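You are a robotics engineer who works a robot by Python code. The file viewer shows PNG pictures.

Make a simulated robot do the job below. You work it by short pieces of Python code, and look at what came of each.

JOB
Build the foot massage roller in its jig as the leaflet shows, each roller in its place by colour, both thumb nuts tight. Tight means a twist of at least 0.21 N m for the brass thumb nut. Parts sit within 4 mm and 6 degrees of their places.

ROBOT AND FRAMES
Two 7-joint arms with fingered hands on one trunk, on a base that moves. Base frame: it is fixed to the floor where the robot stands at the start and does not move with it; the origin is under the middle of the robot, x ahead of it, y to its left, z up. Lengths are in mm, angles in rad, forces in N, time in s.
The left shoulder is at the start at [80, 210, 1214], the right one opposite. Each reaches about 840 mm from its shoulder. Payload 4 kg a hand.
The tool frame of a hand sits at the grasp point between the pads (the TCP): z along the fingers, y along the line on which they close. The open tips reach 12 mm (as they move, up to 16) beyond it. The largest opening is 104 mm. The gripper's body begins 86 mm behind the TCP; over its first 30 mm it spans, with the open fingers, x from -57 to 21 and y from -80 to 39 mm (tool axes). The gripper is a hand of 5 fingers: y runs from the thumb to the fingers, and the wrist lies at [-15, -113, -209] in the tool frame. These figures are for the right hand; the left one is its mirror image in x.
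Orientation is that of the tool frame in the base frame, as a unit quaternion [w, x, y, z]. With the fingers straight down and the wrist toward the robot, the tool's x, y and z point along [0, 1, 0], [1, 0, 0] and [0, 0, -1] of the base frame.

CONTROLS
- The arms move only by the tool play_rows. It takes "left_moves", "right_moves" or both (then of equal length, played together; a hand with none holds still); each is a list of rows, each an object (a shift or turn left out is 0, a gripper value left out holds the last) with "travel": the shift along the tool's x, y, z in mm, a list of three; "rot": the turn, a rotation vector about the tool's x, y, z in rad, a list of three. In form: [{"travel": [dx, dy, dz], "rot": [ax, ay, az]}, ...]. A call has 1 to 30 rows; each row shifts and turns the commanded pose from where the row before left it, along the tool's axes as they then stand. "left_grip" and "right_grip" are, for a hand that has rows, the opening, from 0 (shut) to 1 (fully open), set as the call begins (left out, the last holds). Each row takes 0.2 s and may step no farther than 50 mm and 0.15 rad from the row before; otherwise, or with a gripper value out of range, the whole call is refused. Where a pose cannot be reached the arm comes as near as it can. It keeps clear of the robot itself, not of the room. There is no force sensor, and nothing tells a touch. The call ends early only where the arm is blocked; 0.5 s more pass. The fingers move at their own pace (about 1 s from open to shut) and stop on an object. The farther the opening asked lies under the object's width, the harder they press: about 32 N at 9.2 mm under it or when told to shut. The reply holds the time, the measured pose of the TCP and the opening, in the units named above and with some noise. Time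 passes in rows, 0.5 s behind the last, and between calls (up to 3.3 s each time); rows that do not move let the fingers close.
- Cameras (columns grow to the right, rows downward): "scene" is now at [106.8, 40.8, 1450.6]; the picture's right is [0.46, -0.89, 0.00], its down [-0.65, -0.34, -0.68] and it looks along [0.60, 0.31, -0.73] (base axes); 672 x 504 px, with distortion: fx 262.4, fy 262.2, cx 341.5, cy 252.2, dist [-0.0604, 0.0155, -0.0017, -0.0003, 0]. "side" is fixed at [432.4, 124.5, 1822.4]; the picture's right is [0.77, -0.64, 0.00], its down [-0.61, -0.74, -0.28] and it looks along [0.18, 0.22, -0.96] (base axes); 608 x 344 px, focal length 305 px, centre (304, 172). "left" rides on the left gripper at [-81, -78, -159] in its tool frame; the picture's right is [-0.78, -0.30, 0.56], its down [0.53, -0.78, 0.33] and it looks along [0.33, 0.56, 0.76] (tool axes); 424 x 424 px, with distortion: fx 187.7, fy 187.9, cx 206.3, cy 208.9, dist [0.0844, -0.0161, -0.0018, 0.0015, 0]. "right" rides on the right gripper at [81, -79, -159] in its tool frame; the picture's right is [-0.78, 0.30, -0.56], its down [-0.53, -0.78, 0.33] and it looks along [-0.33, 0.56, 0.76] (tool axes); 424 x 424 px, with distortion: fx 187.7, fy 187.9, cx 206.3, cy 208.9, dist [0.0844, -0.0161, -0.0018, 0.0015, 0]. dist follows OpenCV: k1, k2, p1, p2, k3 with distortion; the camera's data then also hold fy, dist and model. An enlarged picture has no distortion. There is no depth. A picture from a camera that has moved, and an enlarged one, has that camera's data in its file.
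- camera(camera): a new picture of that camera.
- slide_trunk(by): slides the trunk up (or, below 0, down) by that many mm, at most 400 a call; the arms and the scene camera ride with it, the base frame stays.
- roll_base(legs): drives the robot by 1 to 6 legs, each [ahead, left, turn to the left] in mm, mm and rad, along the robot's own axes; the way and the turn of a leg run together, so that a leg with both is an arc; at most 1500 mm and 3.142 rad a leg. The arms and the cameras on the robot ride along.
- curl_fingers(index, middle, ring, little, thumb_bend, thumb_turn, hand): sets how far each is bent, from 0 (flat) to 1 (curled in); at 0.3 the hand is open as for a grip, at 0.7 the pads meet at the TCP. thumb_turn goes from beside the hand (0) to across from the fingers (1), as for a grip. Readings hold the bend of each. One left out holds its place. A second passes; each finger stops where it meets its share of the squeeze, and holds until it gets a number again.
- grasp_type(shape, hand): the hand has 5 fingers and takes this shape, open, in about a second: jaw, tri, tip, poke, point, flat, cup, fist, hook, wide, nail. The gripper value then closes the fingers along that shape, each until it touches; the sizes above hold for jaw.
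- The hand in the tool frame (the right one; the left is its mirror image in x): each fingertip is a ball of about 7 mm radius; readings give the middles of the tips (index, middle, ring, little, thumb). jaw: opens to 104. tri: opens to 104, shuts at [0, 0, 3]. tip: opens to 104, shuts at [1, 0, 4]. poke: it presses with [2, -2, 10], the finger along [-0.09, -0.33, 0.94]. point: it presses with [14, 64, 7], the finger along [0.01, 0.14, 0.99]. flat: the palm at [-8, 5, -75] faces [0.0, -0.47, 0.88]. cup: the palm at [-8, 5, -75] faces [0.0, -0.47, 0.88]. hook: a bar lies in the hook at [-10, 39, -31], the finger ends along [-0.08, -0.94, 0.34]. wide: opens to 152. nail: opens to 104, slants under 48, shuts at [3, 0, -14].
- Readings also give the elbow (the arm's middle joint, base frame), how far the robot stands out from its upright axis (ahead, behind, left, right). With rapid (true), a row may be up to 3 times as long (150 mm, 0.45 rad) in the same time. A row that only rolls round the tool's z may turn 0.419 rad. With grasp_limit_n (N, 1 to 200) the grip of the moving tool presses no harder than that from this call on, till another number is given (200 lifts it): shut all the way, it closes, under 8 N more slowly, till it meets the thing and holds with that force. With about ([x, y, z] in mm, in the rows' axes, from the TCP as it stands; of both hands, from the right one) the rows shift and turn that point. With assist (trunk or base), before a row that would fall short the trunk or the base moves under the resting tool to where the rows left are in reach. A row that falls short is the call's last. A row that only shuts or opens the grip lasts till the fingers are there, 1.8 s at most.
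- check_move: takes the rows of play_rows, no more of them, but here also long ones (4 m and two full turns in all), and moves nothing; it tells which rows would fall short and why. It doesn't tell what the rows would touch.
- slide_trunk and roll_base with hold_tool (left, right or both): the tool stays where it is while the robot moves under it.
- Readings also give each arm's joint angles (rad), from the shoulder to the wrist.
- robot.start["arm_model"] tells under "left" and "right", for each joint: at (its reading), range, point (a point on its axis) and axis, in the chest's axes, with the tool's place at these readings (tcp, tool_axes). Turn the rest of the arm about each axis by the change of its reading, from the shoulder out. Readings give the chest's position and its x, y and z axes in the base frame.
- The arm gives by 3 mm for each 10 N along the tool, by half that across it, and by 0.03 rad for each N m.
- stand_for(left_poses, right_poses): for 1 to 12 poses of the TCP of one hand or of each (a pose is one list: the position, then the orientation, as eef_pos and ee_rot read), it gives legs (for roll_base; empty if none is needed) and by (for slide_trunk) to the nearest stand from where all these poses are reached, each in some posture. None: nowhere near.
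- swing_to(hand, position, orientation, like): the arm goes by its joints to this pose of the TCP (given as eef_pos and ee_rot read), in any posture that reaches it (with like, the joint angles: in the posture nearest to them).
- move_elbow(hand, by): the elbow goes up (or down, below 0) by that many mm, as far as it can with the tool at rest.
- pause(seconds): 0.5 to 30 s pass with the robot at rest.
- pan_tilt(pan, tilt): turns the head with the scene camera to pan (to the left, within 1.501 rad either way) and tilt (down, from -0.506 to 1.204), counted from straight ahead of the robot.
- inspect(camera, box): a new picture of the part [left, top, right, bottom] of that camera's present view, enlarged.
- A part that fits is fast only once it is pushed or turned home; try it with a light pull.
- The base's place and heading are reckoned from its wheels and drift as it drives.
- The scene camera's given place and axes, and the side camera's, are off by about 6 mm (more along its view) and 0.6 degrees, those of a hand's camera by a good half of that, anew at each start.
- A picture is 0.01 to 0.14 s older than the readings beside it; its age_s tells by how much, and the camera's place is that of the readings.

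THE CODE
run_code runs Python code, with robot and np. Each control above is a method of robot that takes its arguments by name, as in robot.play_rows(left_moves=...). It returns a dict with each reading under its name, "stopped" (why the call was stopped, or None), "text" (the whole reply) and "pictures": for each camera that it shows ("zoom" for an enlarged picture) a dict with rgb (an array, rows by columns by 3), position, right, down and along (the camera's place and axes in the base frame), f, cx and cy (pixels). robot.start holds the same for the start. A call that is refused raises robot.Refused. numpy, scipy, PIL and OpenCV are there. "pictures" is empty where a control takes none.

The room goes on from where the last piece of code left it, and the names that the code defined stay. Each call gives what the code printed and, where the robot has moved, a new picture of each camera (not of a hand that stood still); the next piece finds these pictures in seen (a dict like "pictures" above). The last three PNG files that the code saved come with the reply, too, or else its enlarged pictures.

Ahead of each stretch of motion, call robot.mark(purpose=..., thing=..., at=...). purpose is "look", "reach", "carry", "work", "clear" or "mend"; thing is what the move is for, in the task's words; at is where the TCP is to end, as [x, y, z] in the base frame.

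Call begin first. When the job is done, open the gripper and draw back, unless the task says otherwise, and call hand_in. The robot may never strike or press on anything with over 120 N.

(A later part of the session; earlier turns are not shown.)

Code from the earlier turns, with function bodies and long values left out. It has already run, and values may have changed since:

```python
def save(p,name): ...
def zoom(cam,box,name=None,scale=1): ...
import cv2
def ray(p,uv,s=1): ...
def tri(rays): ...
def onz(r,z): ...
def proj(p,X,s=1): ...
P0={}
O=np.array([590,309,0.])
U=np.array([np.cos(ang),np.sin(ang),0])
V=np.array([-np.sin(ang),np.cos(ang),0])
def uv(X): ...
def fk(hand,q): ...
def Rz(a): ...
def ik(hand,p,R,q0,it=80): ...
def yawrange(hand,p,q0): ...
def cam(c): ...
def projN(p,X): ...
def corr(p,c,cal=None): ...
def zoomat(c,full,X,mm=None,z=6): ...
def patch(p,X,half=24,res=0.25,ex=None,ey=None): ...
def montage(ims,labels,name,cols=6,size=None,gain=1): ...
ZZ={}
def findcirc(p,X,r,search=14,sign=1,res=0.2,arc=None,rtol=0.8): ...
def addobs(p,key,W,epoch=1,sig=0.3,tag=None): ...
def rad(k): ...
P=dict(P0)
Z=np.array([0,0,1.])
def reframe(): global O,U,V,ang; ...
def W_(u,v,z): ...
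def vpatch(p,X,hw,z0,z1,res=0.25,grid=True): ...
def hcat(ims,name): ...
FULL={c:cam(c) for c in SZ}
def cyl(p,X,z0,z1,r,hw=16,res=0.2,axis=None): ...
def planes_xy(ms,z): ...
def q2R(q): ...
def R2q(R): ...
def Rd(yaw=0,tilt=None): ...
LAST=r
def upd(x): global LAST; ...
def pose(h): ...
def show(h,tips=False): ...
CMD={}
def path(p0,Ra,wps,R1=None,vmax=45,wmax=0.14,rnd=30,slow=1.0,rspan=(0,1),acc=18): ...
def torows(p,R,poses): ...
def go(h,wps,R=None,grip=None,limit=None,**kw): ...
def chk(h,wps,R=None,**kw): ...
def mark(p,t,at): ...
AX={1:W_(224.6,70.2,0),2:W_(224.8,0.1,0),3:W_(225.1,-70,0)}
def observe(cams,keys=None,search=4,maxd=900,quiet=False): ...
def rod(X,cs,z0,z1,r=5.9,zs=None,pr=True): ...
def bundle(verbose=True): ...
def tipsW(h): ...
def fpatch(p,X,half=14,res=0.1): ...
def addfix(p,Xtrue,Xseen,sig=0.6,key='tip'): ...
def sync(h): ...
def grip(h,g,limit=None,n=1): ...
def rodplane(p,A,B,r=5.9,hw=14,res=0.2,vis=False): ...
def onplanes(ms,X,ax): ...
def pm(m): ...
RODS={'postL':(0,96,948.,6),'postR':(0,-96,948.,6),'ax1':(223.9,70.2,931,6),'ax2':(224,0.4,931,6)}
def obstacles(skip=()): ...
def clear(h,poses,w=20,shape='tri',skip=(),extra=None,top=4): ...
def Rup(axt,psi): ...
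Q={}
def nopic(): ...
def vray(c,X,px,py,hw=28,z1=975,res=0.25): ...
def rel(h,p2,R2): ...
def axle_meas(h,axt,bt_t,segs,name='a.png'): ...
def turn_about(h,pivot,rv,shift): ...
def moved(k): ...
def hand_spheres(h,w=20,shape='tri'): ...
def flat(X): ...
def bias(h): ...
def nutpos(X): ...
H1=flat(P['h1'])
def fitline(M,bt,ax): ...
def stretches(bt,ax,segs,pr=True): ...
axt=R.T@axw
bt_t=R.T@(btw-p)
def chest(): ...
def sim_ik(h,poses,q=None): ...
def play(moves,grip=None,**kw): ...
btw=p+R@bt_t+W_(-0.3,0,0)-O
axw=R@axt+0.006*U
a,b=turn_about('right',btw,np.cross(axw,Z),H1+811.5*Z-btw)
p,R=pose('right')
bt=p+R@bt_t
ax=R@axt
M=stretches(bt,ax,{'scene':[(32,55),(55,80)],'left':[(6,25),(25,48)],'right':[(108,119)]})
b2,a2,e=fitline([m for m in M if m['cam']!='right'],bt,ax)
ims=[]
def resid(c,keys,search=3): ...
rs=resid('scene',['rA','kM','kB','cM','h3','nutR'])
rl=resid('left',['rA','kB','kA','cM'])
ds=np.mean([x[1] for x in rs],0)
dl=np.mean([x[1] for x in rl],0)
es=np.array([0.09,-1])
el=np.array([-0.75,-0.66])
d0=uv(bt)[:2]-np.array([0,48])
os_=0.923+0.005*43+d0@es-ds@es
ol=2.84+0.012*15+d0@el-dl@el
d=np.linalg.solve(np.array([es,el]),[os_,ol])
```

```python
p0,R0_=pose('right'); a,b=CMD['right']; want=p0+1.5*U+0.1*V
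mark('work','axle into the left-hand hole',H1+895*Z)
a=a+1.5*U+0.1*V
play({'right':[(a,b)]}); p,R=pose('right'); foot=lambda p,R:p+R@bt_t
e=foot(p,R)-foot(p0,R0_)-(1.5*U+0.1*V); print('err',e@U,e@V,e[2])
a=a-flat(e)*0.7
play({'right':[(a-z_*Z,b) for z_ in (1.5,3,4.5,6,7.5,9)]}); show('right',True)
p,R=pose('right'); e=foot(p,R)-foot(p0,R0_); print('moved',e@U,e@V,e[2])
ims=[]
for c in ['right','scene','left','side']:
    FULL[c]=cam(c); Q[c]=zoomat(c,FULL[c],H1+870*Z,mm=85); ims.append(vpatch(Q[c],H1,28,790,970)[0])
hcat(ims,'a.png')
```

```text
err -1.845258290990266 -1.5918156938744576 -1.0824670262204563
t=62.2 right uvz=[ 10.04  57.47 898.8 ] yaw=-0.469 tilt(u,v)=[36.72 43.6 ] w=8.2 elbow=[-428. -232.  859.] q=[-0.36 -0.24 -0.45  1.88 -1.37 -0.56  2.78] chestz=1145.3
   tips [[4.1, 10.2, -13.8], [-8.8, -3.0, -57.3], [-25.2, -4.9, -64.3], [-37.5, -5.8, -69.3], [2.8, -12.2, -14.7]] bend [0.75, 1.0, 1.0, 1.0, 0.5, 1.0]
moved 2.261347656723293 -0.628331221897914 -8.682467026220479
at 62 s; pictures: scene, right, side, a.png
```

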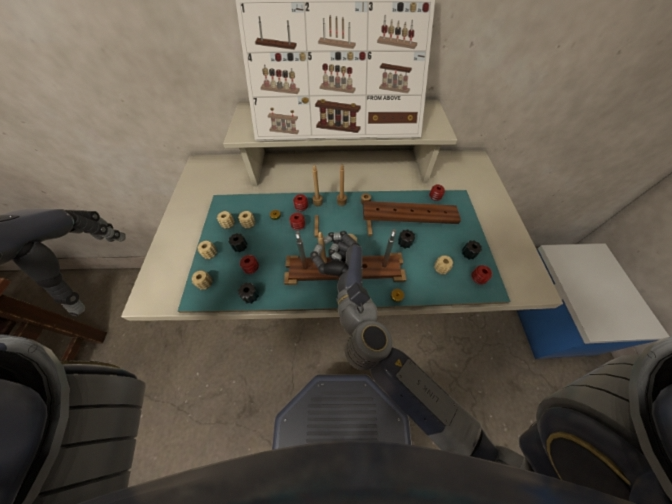

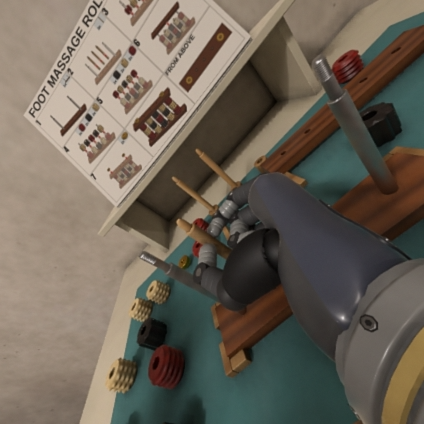

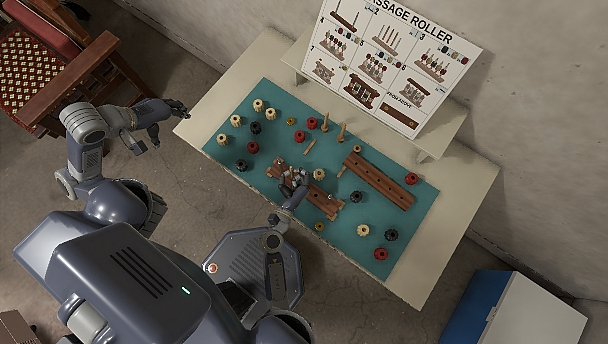

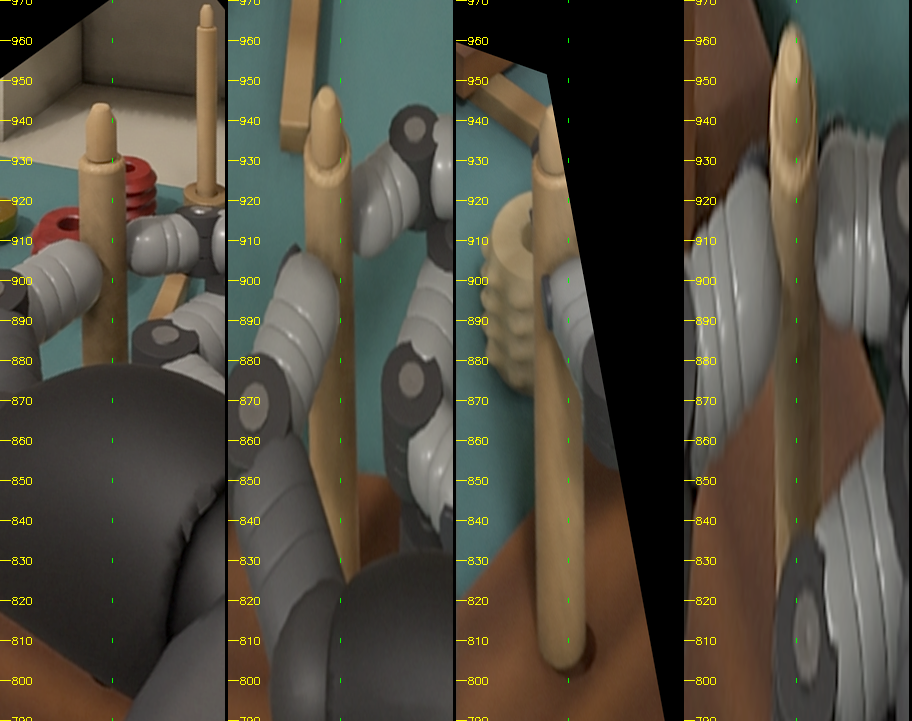

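```python
def nudge(h,du=0,dv=0,dz=0,n=1,hold=0):
    a,b=CMD[h]; d=du*U+dv*V+dz*Z
    return play({h:[(a+d*(i+1)/n,b) for i in range(n)]+[(a+d,b)]*hold})
def foot1(view=True):
    bt=H1+808*Z
    M=stretches(bt,Z,{'scene':[(32,55),(55,72)],'left':[(8,28),(28,55)]},pr=False)
    print([(m['cam'],pm(m)) for m in M])
    ds=np.mean([x[1] for x in resid('scene',['rA','kM','kB','h3','nutR'])],0); dl=np.mean([x[1] for x in resid('left',['rA','kB','kA'])],0)
    for m in M: m['off']-=np.array([m['ex']@U,m['ex']@V])@(ds if m['cam']=='scene' else dl)
    b2,a2,e=fitline([M[0],M[2],M[3]],bt,Z); print('foot-hole',uv(b2)[:2]-[0,48],'tilt',round(a2@U,3),round(a2@V,3),ds,dl)
    ims=[]
    for c in ['right','scene','left','side']:
        FULL[c]=cam(c); Q[c]=zoomat(c,FULL[c],H1+870*Z,mm=85); ims.append(vpatch(Q[c],H1,28,790,950)[0])
    hcat(ims,'a.png')
a,b=CMD['right']
play({'right':[(a+3*Z,b),(a+3.5*Z-2.6*U-1.2*V,b),(a+3.5*Z-2.6*U-1.2*V,b)]}); show('right',True)
foot1(); print(resid('right',['rA','kA','kM','kB'],5))
```

```text
t=62.9 right uvz=[  5.94  57.62 902.3 ] yaw=-0.469 tilt(u,v)=[36.72 43.62] w=8.1 elbow=[-431. -237.  859.] q=[-0.36 -0.25 -0.45  1.9  -1.36 -0.57  2.77] chestz=1145.3
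   tips [[3.6, 8.9, -13.7], [-8.8, -3.0, -57.3], [-25.2, -4.9, -64.3], [-37.5, -5.8, -69.3], [2.8, -12.2, -14.7]] bend [0.75, 1.0, 1.0, 1.0, 0.5, 1.0]
[('scene', {'off': 0.238, 'sl': -0.071, 'r': 5.885, 'rms': 0.075}), ('scene', {'off': -0.71, 'sl': -0.04, 'r': 5.978, 'rms': 0.116}), ('left', {'off': 2.618, 'sl': -0.042, 'r': 6.003, 'rms': 0.006}), ('left', {'off': 1.779, 'sl': -0.04, 'r': 6.059, 'rms': 0.005})]
foot-hole [-0.34 -3.37] tilt -0.014 0.07 [-0.05 -0.03] [ 0.04 -1.26]
[('rA', array([-1.58, -0.63])), ('kA', array([-1.69, -0.58])), ('kM', array([-1.37,  0.07]))]
at 63 s; pictures: scene, right, side, a.png
```

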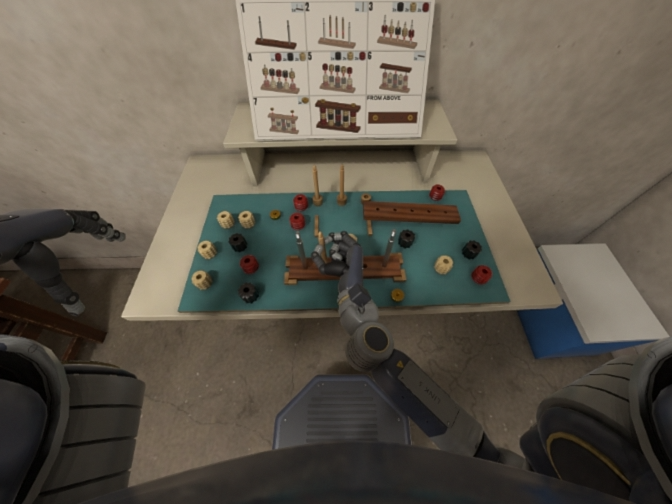

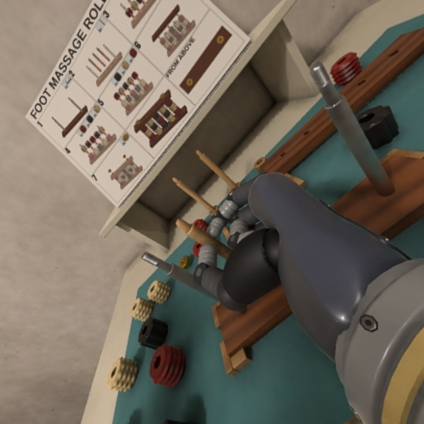

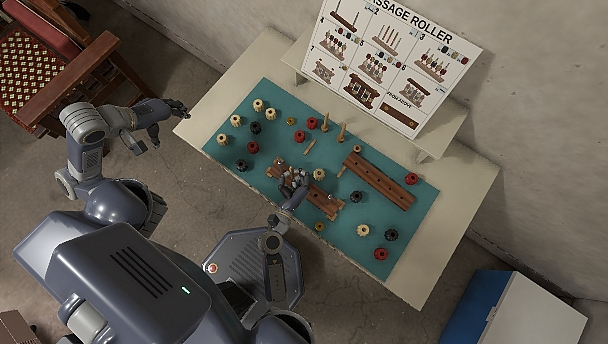

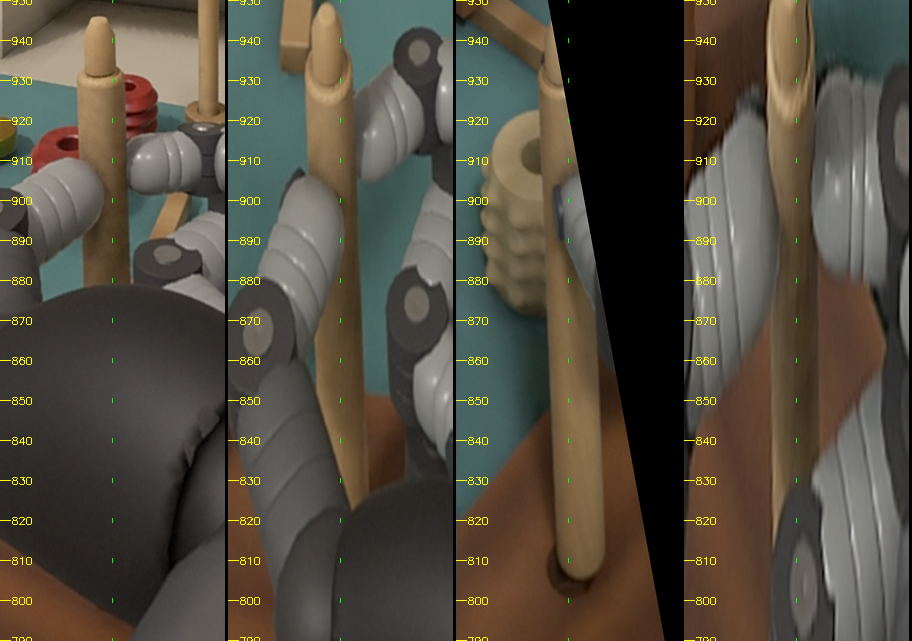

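```python
def foot1():
    bt=H1+808*Z
    M=stretches(bt,Z,{'scene':[(32,55),(55,72),(108,116)],'left':[(8,28),(28,55)]},pr=False)
    print([(m['cam'],pm(m)) for m in M])
    ds=np.mean([x[1] for x in resid('scene',['rA','kM','kB','h3','nutR'])],0); dl=np.mean([x[1] for x in resid('left',['rA','kB','kA'])],0)
    for m in M:
        m['off']-=np.array([m['ex']@U,m['ex']@V])@(ds if m['cam']=='scene' else dl)
        if m['cam']=='scene': m['len']=4
    b2,a2,e=fitline([m for m in M if abs(m['r']-5.95)<0.25],bt,Z); print('foot-hole',uv(b2)[:2]-[0,48],'tilt',round(a2@U,3),round(a2@V,3),e)
    ims=[]
    for c in ['right','scene','left','side']:
        FULL[c]=cam(c); Q[c]=zoomat(c,FULL[c],H1+870*Z,mm=85); ims.append(vpatch(Q[c],H1,28,790,950)[0])
    hcat(ims,'a.png'); return uv(b2)[:2]-[0,48]
nudge('right',1.5,2.0,-1.0,n=3,hold=2); show('right',True)
d=foot1()
```

```text
t=64.0 right uvz=[  9.63  59.44 899.7 ] yaw=-0.467 tilt(u,v)=[36.62 43.7 ] w=7.5 elbow=[-429. -231.  859.] q=[-0.36 -0.24 -0.46  1.89 -1.36 -0.57  2.77] chestz=1145.3
   tips [[3.6, 8.9, -13.7], [-8.8, -3.0, -57.3], [-25.2, -4.9, -64.3], [-37.5, -5.8, -69.3], [2.8, -12.2, -14.7]] bend [0.75, 1.0, 1.0, 1.0, 0.5, 1.0]
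[('scene', {'off': -1.666, 'sl': -0.078, 'r': 5.857, 'rms': 0.079}), ('scene', {'off': -2.807, 'sl': -0.054, 'r': 5.942, 'rms': 0.073}), ('scene', {'off': 4.181, 'sl': -0.012, 'r': 6.193, 'rms': 0.025}), ('left', {'off': -0.829, 'sl': -0.043, 'r': 6.018, 'rms': 0.008}), ('left', {'off': -1.683, 'sl': -0.041, 'r': 6.066, 'rms': 0.007})]
foot-hole [-4.68  6.74] tilt 0.122 -0.085 [-1.27  1.8  -0.53  0.   -0.  ]
at 64 s; pictures: scene, right, side, a.png
```

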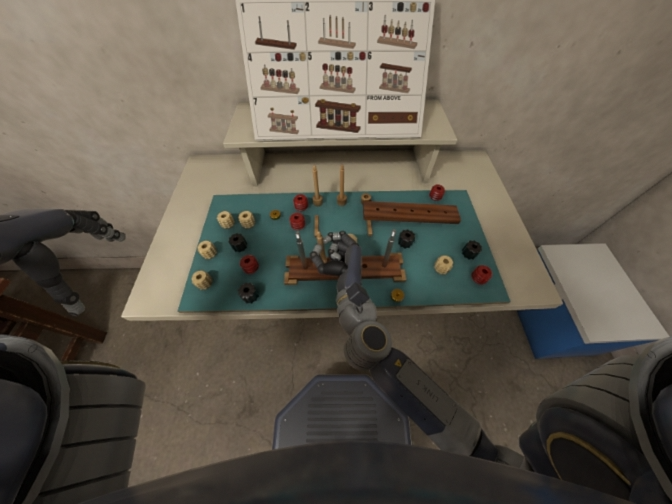

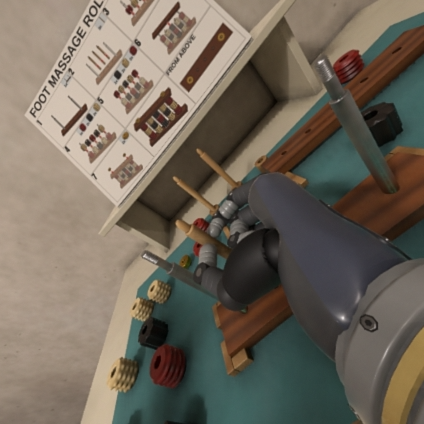

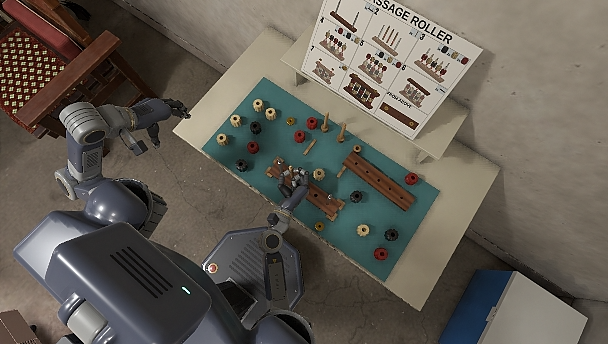

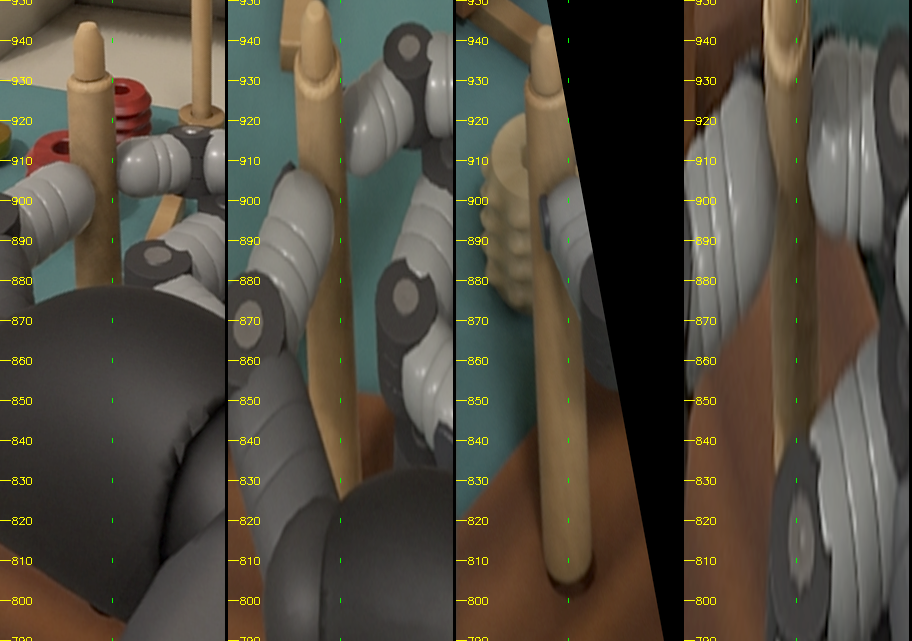

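```python
def foot1():
    bt=H1+808*Z
    M=stretches(bt,Z,{'scene':[(32,55),(55,72)],'left':[(8,28),(28,55)]},pr=False)
    print([(m['cam'],pm(m)) for m in M])
    ims=[]
    for c in ['right','scene','left','side']:
        FULL[c]=cam(c); Q[c]=zoomat(c,FULL[c],H1+870*Z,mm=85); ims.append(vpatch(Q[c],H1,28,790,950)[0])
    z=zoomat('left',FULL['left'],H1+810*Z,mm=14); ims.append(cv2.resize(patch(z,H1+807*Z,12,0.08),(300,300)))
    hcat(ims,'a.png')
a,b=CMD['right']
play({'right':[(a-0.7*U,b),(a-0.7*U-1*Z,b),(a-0.7*U-2*Z,b),(a-0.7*U-3*Z,b)]}); show('right',True)
foot1()
```

```text
t=65.1 right uvz=[  8.64  60.01 898.5 ] yaw=-0.468 tilt(u,v)=[36.67 43.65] w=7.5 elbow=[-426. -237.  860.] q=[-0.37 -0.25 -0.46  1.88 -1.38 -0.57  2.79] chestz=1145.3
   tips [[3.6, 8.9, -13.7], [-8.8, -3.0, -57.3], [-25.2, -4.9, -64.3], [-37.5, -5.8, -69.3], [2.8, -12.2, -14.7]] bend [0.75, 1.0, 1.0, 1.0, 0.5, 1.0]
[('scene', {'off': -2.009, 'sl': -0.044, 'r': 5.945, 'rms': 0.01}), ('scene', {'off': -2.942, 'sl': -0.054, 'r': 5.98, 'rms': 0.104}), ('left', {'off': -0.071, 'sl': -0.042, 'r': 6.03, 'rms': 0.004}), ('left', {'off': -0.927, 'sl': -0.043, 'r': 6.084, 'rms': 0.017})]
at 65 s; pictures: scene, side, a.png
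```

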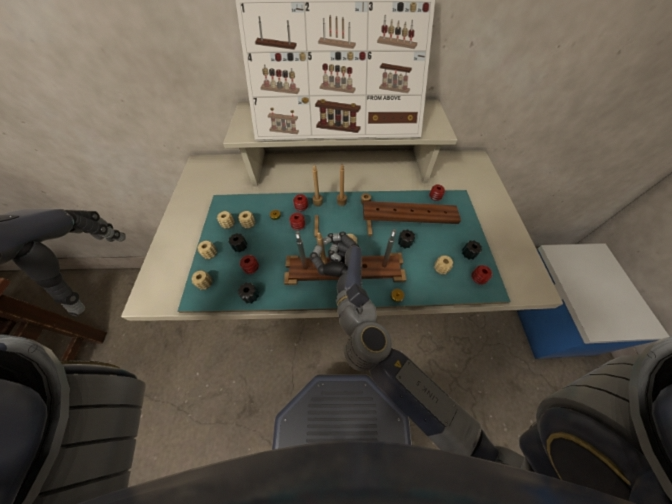

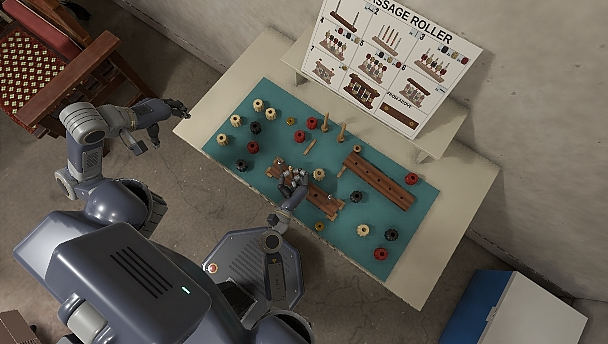

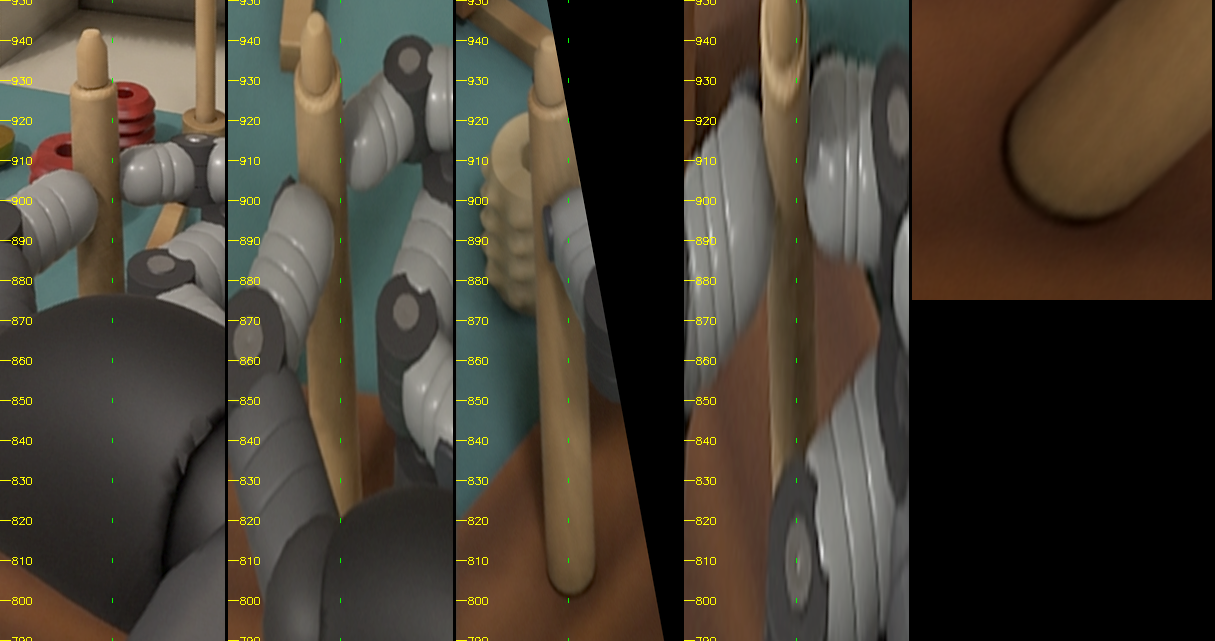

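```python
a,b=CMD['right']
play({'right':[(a-1.2*V-2*Z,b),(a-2.4*V-4*Z,b),(a-3.4*V-6.5*Z,b),(a-3.8*V-9*Z,b),(a-3.8*V-12*Z,b),(a-3.8*V-15*Z,b)]}); show('right',True)
foot1()
```

```text
t=66.7 right uvz=[  9.4   55.05 883.4 ] yaw=-0.468 tilt(u,v)=[36.67 43.65] w=7.4 elbow=[-433. -236.  862.] q=[-0.36 -0.26 -0.43  1.84 -1.46 -0.54  2.88] chestz=1145.3
   tips [[3.6, 8.9, -13.7], [-8.8, -3.0, -57.3], [-25.2, -4.9, -64.3], [-37.5, -5.8, -69.3], [2.8, -12.2, -14.7]] bend [0.75, 1.0, 1.0, 1.0, 0.5, 1.0]
[('scene', {'off': -0.451, 'sl': 0.04, 'r': 5.557, 'rms': 0.065}), ('scene', {'off': -1.327, 'sl': 0.006, 'r': 5.903, 'rms': 0.048}), ('left', {'off': -0.158, 'sl': -0.033, 'r': 6.016, 'rms': 0.007}), ('left', {'off': -0.79, 'sl': -0.032, 'r': 6.056, 'rms': 0.015})]
at 67 s; pictures: scene, right, side, a.png
```

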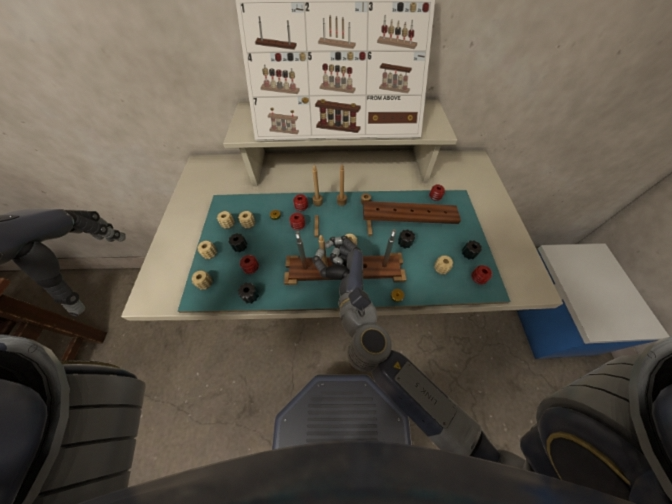

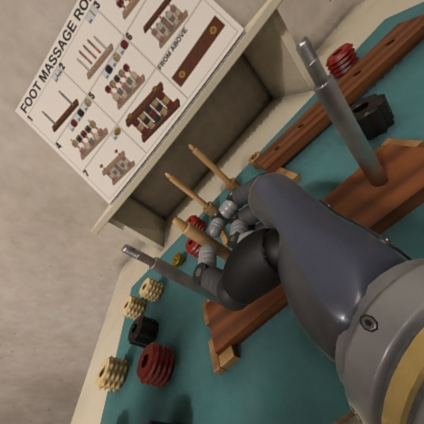

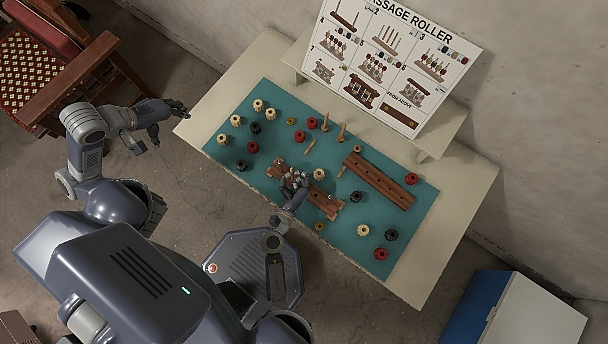

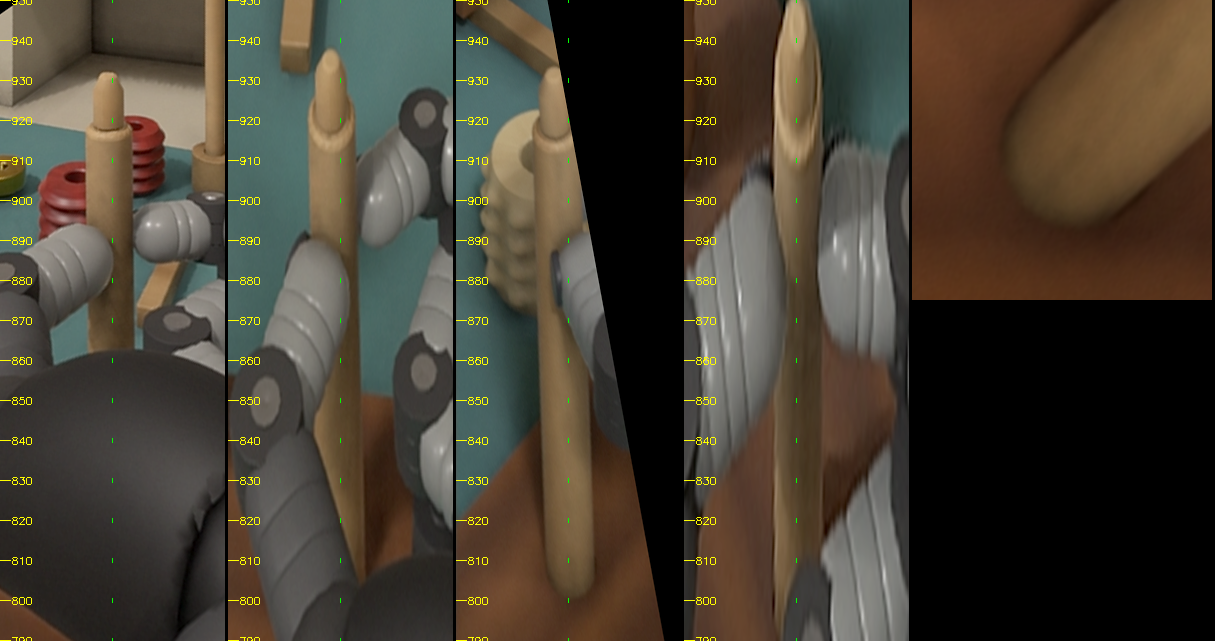

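```python
ims=[]
for c,k in [('scene','h3'),('side','h3'),('right','h3')]:
    z=zoomat(c,FULL[c],P[k],mm=12)
    if z is None: continue
    im=patch(z,P[k],10,0.06).astype(float); im=np.clip((im/ np.percentile(im,25))**0.8*150,0,255).astype(np.uint8); ims.append(im)
    d=P[k]-z['position'];print(c,(d@U)/-d[2],(d@V)/-d[2])
z=ZZ['right','h2']; im=patch(z,P0['h2']+[-1.09,-5.71,0],10,0.06).astype(float); ims.append(np.clip((im/ np.percentile(im,25))**0.8*150,0,255).astype(np.uint8)); d=P['h2']-z['position'];print((d@U)/-d[2],(d@V)/-d[2])
hcat(ims,'a.png')
```

```text
scene 0.5610242743857211 -0.12312929330244461
side 0.1910376904402395 0.08845965425452362
right 0.816311824365804 -0.225901714498222
0.0023997396230882803 -0.19820836782351373
at 67 s; pictures: a.png
```

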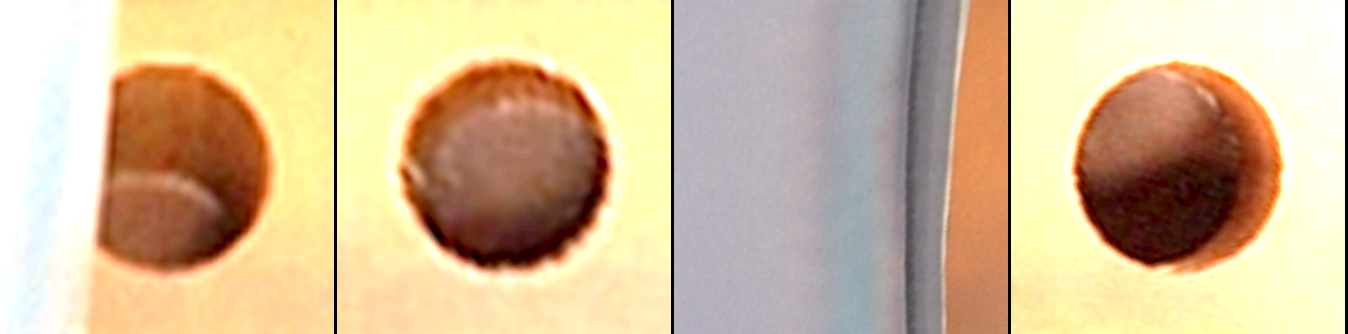

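```python
def tipz(c,X,z0=905,z1=950):
    FULL[c]=cam(c); z=zoomat(c,FULL[c],flat(X)+925*Z,mm=30); return vpatch(z,X,16,z0,z1,res=0.125)[0]
a,b=CMD['right']; a=a-2*U-1*V
mark('work','press the axle home and try it',H1+880*Z)
play({'right':[(a,b),(a,b),(a-2*Z,b),(a-4*Z,b),(a-5*Z,b)]},{'right':0},grasp_limit_n=25); show('right',True)
i1=[tipz('scene',H1),tipz('right',H1)]
play({'right':[(a-3*Z,b),(a-1*Z,b),(a+1*Z,b),(a+2.5*Z,b)]},{'right':0},grasp_limit_n=4); show('right',True)
hcat(i1+[tipz('scene',H1),tipz('right',H1)],'a.png')
```

```text
t=68.1 right uvz=[  6.37  52.96 880.6 ] yaw=-0.463 tilt(u,v)=[36.56 43.79] w=4.8 elbow=[-436. -238.  861.] q=[-0.37 -0.27 -0.43  1.84 -1.5  -0.53  2.92] chestz=1145.2
   tips [[3.6, 8.9, -13.7], [-8.2, -2.3, -57.9], [-25.1, -3.9, -64.9], [-36.9, -5.2, -70.0], [4.6, -11.4, -13.8]] bend [0.75, 1.0, 1.0, 1.0, 0.5, 1.0]
t=69.3 right uvz=[  5.79  55.07 884.7 ] yaw=-0.468 tilt(u,v)=[36.67 43.65] w=5.9 elbow=[-438. -235.  861.] q=[-0.36 -0.27 -0.43  1.85 -1.46 -0.54  2.88] chestz=1144.9
   tips [[4.1, 7.7, -13.3], [-8.2, -2.3, -57.9], [-25.1, -3.9, -64.9], [-36.9, -5.2, -70.0], [1.8, -13.0, -14.6]] bend [0.75, 1.0, 1.0, 1.0, 0.5, 1.0]
at 69 s; pictures: scene, side, a.png
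```

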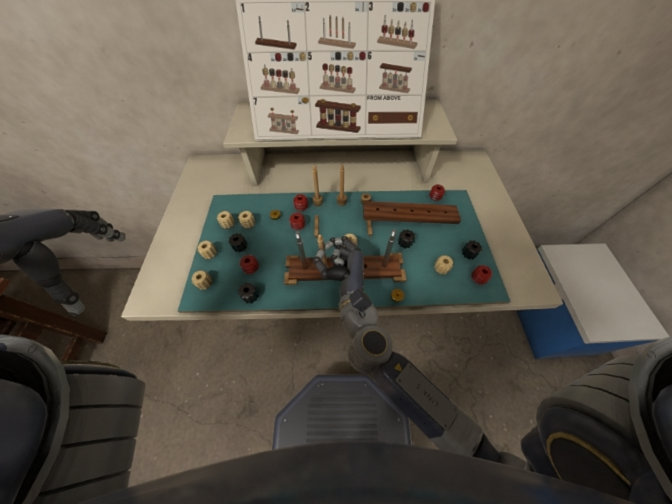

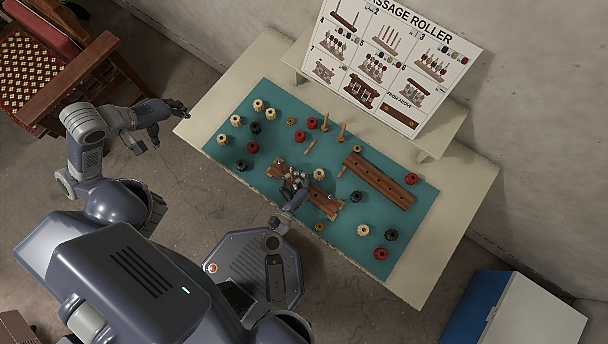

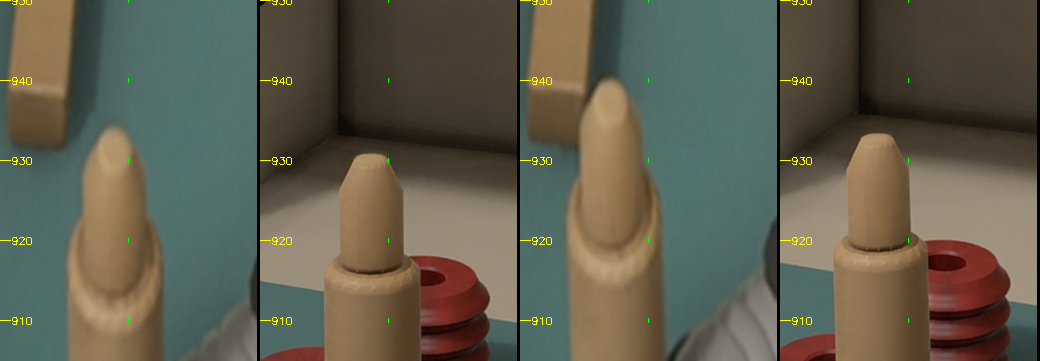

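```python
a,b=CMD['right']
play({'right':[(a-2*Z-0.5*V,b),(a-4*Z-1*V,b)]})
mark('clear','axle',H1+1000*Z-40*U)
grip('right',0.36,5)
a,b=CMD['right']; RODS['a1']=(0,48,931,6)
zt=b[:,2]
up=path(a,b,[a-25*zt+25*Z,a-25*zt+100*Z,W_(140,0,1010),AX[2]+975*Z],Rd(),rspan=(0.22,0.8),slow=1.3)
print(len(up),clear('right',up,40,'nail'))
i1=[tipz('scene',H1),tipz('right',H1),tipz('left',H1)];hcat(i1,'a.png'); show('right',True)
print(robot.check_move(right_moves=torows(a,b,up))['text'][:200])
```

```text
22 [('a1', (11.7, 1, [0.0, -27.0, 3.0])), ('postL', (17.4, 0, [0.0, -27.0, 3.0])), ('base', (29.8, 0, [-34.0, 12.0, -60.0])), ('shelf', (32.5, 21, [1.0, 32.0, -5.0]))]
Traceback (most recent call last):
  File "code56", line 9, in <module>
    i1=[tipz('scene',H1),tipz('right',H1),tipz('left',H1)];hcat(i1,'a.png'); show('right',True)
                                          ~~~~^^^^^^^^^^^
  File "code55", line 2, in tipz
    FULL[c]=cam(c); z=zoomat(c,FULL[c],flat(X)+925*Z,mm=30); return vpatch(z,X,16,z0,z1,res=0.125)[0]
                                                                    ~~~~~~^^^^^^^^^^^^^^^^^^^^^^^^
  File "code12", line 9, in vpatch
    d=np.array(X)-p['position'];d[2]=0;d/=np.linalg.norm(d);ex=np.cross(d,Z)
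                  ~^^^^^^^^^^^^
TypeError: 'NoneType' object is not subscriptable
at 71 s; pictures: scene, right, side, 653_zoom.png, 655_zoom.png
```

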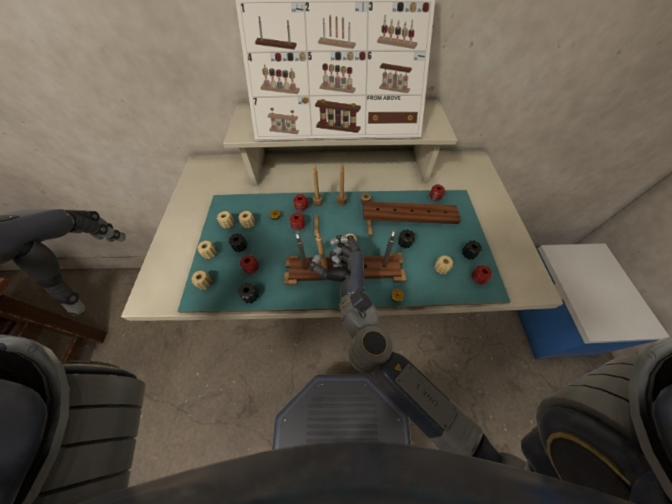

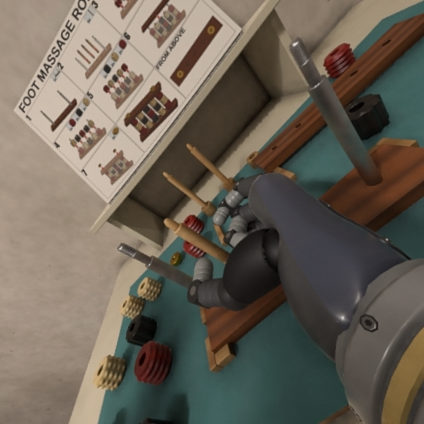

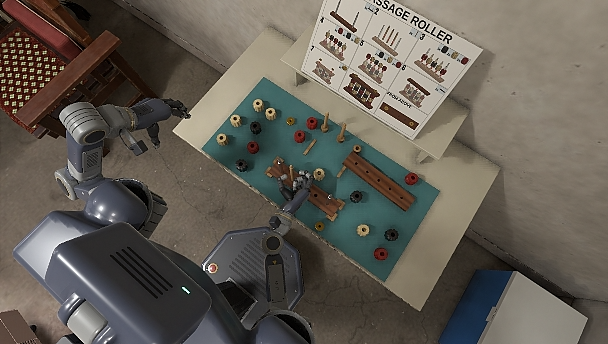

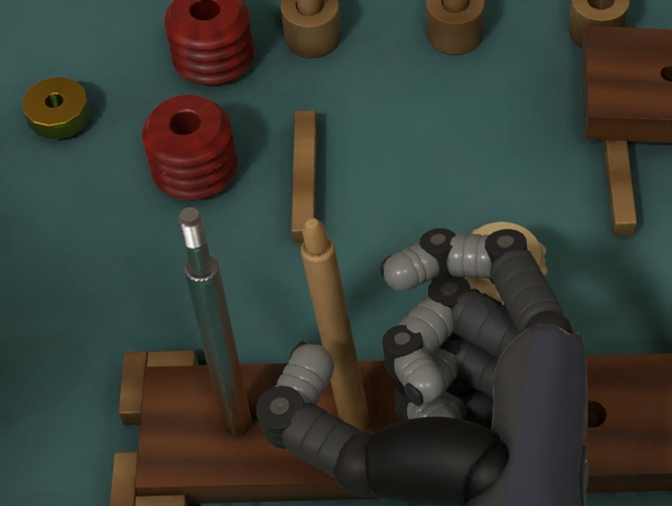

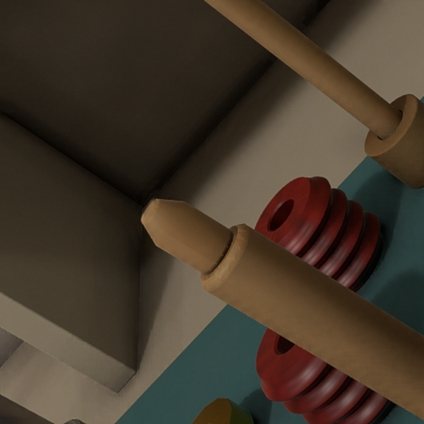

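```python
M=stretches(H1+807*Z,Z,{'scene':[(20,55),(55,100)],'left':[(8,28),(28,55)],'right':[(60,100)]})
b2,a2,e=fitline(M,H1+807*Z,Z);print(uv(b2),a2@U,a2@V,e)
top=b2+a2*118
hcat([tipz('scene',top),tipz('right',top),tipz('side',top)],'a.png'); show('right',True)
```

```text
scene (20, 55) {'off': -2.278, 'sl': -0.05, 'r': 5.763, 'rms': 0.019} [ 0.09 -1.  ]
scene (55, 100) {'off': -4.692, 'sl': -0.048, 'r': 5.877, 'rms': 0.024} [ 0.09 -1.  ]
left (8, 28) {'off': -1.432, 'sl': -0.099, 'r': 6.102, 'rms': 0.015} [-0.75 -0.66]
left (28, 55) {'off': -3.642, 'sl': -0.088, 'r': 6.124, 'rms': 0.052} [-0.75 -0.66]
right (60, 100) {'off': -3.314, 'sl': -0.037, 'r': 5.76, 'rms': 0.023} [ 0.37 -0.93]
[ -0.16  47.95 807.  ] 0.060268405496209904 0.06695364197643347 [-0.01 -0.07 -0.04  0.06  0.07]
t=71.1 right uvz=[  7.75  52.7  881.6 ] yaw=-0.469 tilt(u,v)=[36.72 43.62] w=36.7 elbow=[-434. -236.  863.] q=[-0.36 -0.28 -0.43  1.84 -1.48 -0.53  2.9 ] chestz=1144.9
   tips [[2.0, 25.5, -13.7], [-8.2, -4.2, -48.6], [-24.8, -6.8, -55.0], [-36.0, -7.9, -61.6], [1.9, -26.0, -15.9]] bend [0.67, 0.93, 0.95, 0.96, 0.45, 1.0]
at 71 s; pictures: a.png
```

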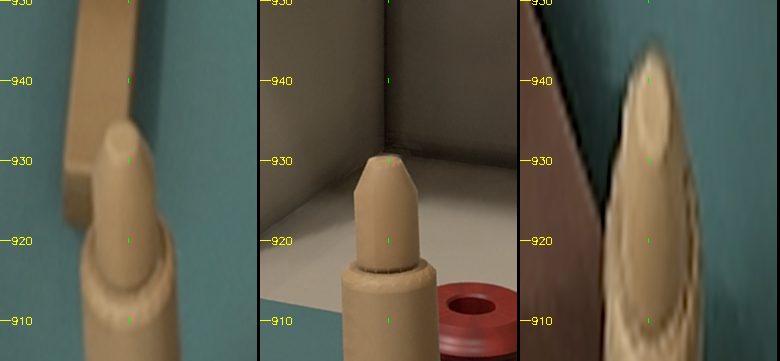

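```python
RODS['a1']=(6,55,931,7)
a,b=CMD['right']; zt=b[:,2]; Ry=Rd(0.45)
AX[2]=W_(224,0.4,0);AX[1]=W_(223.9,70.2,0)
hv=AX[2]-2.1*Ry[:,1]
up=path(a,b,[a-12*zt+20*Z,a-12*zt+105*Z,W_(150,-5,1000),hv+975*Z],Ry,rspan=(0.22,0.85),slow=1.3)
cl=clear('right',up,40,'nail');print(len(up),cl, clear('right',up[-1:],104,'tri'))
o=sim_ik('right',up);print([x[1] for x in o],o[-1][0])
mark('reach','axle',hv+905*Z)
play({'right':up}); show('right')
upd(robot.grasp_type(shape='tri',hand='right'))
go('right',[hv+945*Z],grip=0.25,slow=1.5); play({'right':[CMD['right']]}); show('right',True)
for k in (1,2):
    M=stretches(AX[k]+815*Z,Z,{'scene':[(20,70)],'left':[(20,70)],'right':[(20,70)]})
    b2,a2,e=fitline(M,AX[k]+815*Z,Z);print(k,uv(b2),uv(b2+90*a2),e)
print(resid('right',['rC','r1','r2','cM']))
nopic()
```

```text
23 [('a1', (10.7, 0, [0.0, -27.0, 3.0])), ('postL', (15.8, 0, [0.0, -27.0, 3.0])), ('base', (30.3, 0, [-34.0, 12.0, -60.0])), ('postR', (36.8, 7, [-31.0, 8.0, -100.0]))] [('shelf', (10.4, 0, [-9.0, 59.0, 3.0])), ('leaf', (15.2, 0, [-9.0, 73.0, -20.0])), ('ax2', (58.9, 0, [-9.0, 59.0, 3.0])), ('ax1', (60.9, 0, [9.0, 59.0, 3.0]))]
[True, True, True, True, True, True, True, True, True, True, True, True, True, True, True, True, True, True, True, True, True, True, True] [-0.15  1.13 -0.29  1.09  0.33 -1.53 -0.01]
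t=76.1 right uvz=[223.41  -0.49 973.9 ] yaw=0.453 tilt(u,v)=[0.07 0.09] w=36.7 elbow=[ -84. -170.  998.] q=[-0.14  1.12 -0.3   1.1   0.34 -1.53 -0.01] chestz=1144.8
t=78.6 right uvz=[225.51   1.95 964.8 ] yaw=0.454 tilt(u,v)=[4.43 1.25] w=43.5 elbow=[ -97. -178.  977.] q=[-0.13  1.05 -0.3   1.17  0.32 -1.45 -0.01] chestz=1145.7
   tips [[7.8, 18.5, 3.4], [-9.2, 52.1, 0.6], [-25.3, -6.0, -55.8], [-36.0, -7.9, -61.6], [0.3, -20.2, 1.3]] bend [0.6, 0.36, 0.95, 0.96, 0.59, 1.0]
scene (20, 70) {'off': 0.183, 'sl': 0.002, 'r': 5.92, 'rms': 0.006} [ 0.09 -1.  ]
left (20, 70) {'off': 0.043, 'sl': -0.002, 'r': 5.901, 'rms': 0.003} [-0.44 -0.9 ]
right (20, 70) {'off': 0.553, 'sl': -0.003, 'r': 5.933, 'rms': 0.013} [ 0.27 -0.96]
1 [224.45  69.88 815.  ] [224.49  69.95 905.  ] [ 0.16 -0.04 -0.12]
scene (20, 70) {'off': 0.233, 'sl': 0.002, 'r': 5.924, 'rms': 0.009} [-0.04 -1.  ]
left (20, 70) {'off': 0.132, 'sl': -0.001, 'r': 5.915, 'rms': 0.004} [-0.55 -0.84]
right (20, 70) {'off': 0.241, 'sl': 0.0, 'r': 5.975, 'rms': 0.005} [-0.31 -0.95]
2 [223.88   0.25 815.  ] [224.34   0.04 905.  ] [ 0.02  0.02 -0.03]
[('rC', array([-0.3, -0.3])), ('r1', array([ 0.05, -0.21])), ('r2', array([ 0.12, -0.23])), ('cM', array([ 0.59, -0.08]))]
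at 80 s; pictures: scene, right, side, a.png
```

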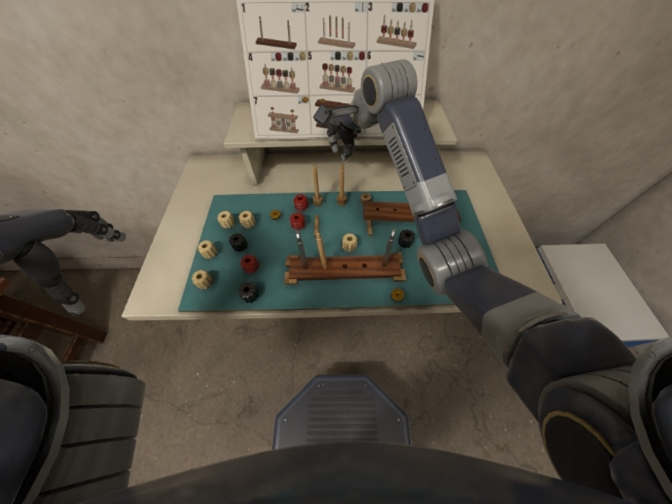

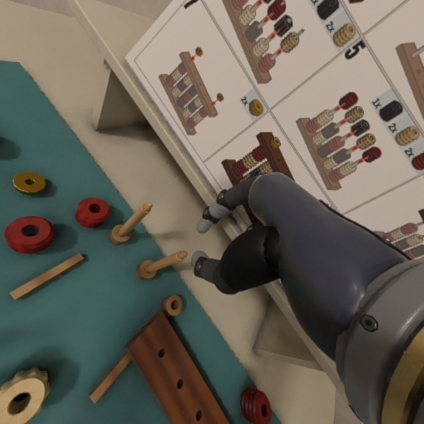

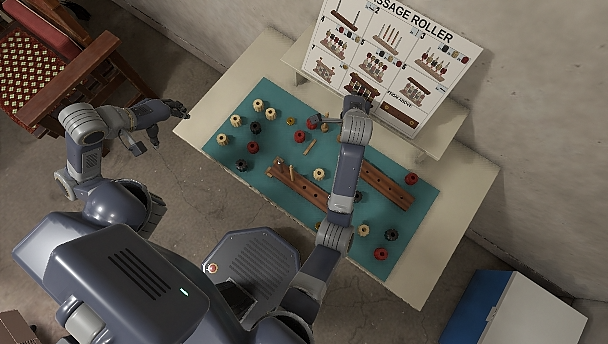

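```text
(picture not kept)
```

```python
mark('mend','finger off the shelf edge',hv+975*Z)
go('right',[hv+974*Z]); show('right',True)
play({'right':[CMD['right']]*2}); show('right',True)
ims=[]
for c in ['scene','side','left']:
    FULL[c]=cam(c); z=zoomat(c,FULL[c],W_(285,0,957),mm=70)
    if z is not None: ims.append(patch(z,W_(285,0,955),70,0.4))
hcat(ims,'a.png')
```

```text
t=80.5 right uvz=[221.52  -1.03 973.9 ] yaw=0.454 tilt(u,v)=[0.32 0.03] w=38.0 elbow=[ -88. -173.  996.] q=[-0.14  1.11 -0.3   1.12  0.33 -1.53 -0.01] chestz=1144.9
   tips [[7.8, 16.1, 3.3], [-9.2, 42.6, 3.4], [-24.7, -6.3, -64.5], [-37.5, -6.3, -69.6], [1.2, -15.7, 2.1]] bend [0.63, 0.43, 1.0, 1.0, 0.61, 1.0]
t=81.4 right uvz=[221.86  -0.91 974.1 ] yaw=0.454 tilt(u,v)=[ 0.25 -0.06] w=28.2 elbow=[ -84. -172.  996.] q=[-0.14  1.11 -0.3   1.11  0.33 -1.53 -0.01] chestz=1145.2
   tips [[9.3, 20.1, 3.8], [-9.4, 24.6, 3.8], [-25.6, -7.5, -55.7], [-37.0, -8.2, -61.6], [-0.2, -18.9, 3.3]] bend [0.61, 0.57, 0.95, 0.96, 0.6, 1.0]
at 81 s; pictures: scene, right, side, a.png
```

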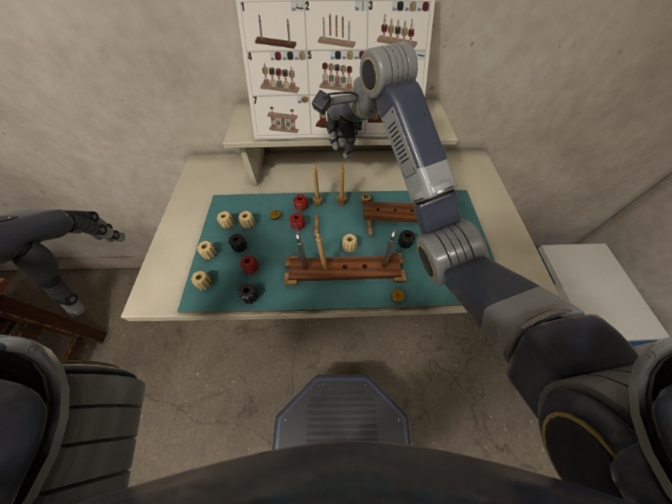

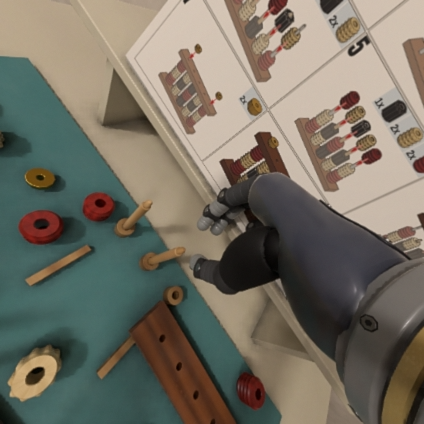

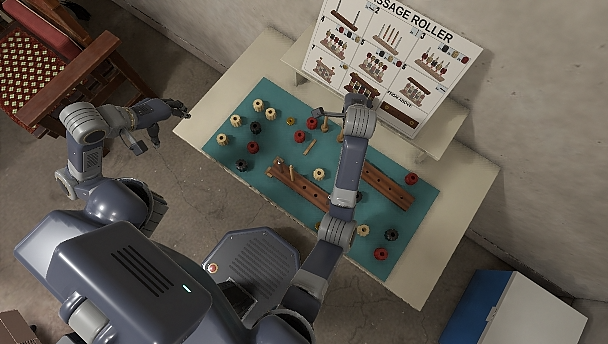

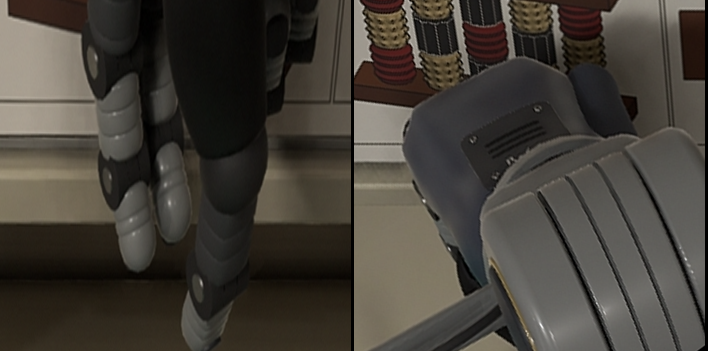

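```python
ims=[];Q={}
for c in ['scene','side','left','right']:
    FULL[c]=cam(c); z=zoomat(c,FULL[c],W_(280,130,957),mm=45); Q[c]=z
    if z is not None:
        im=patch(z,W_(280,130,957),40,0.25); d=W_(280,130,957)-z['position']; print(c,(d@U)/-d[2])
        for k in range(-40,41,10): cv2.putText(im,str(280-k),(2,int((k+40)*4)+4),0,0.35,(255,255,0),1); cv2.line(im,(28,(k+40)*4),(40,(k+40)*4),(255,255,0),1)
        ims.append((255*(im/255.)**(1/1.3)).astype(np.uint8))
hcat(ims,'a.png')
```

```text
scene 1.4527205598518853
side 0.5448489954139794
left 2.000525475934058
right 0.9462893162373514
at 81 s; pictures: a.png
```

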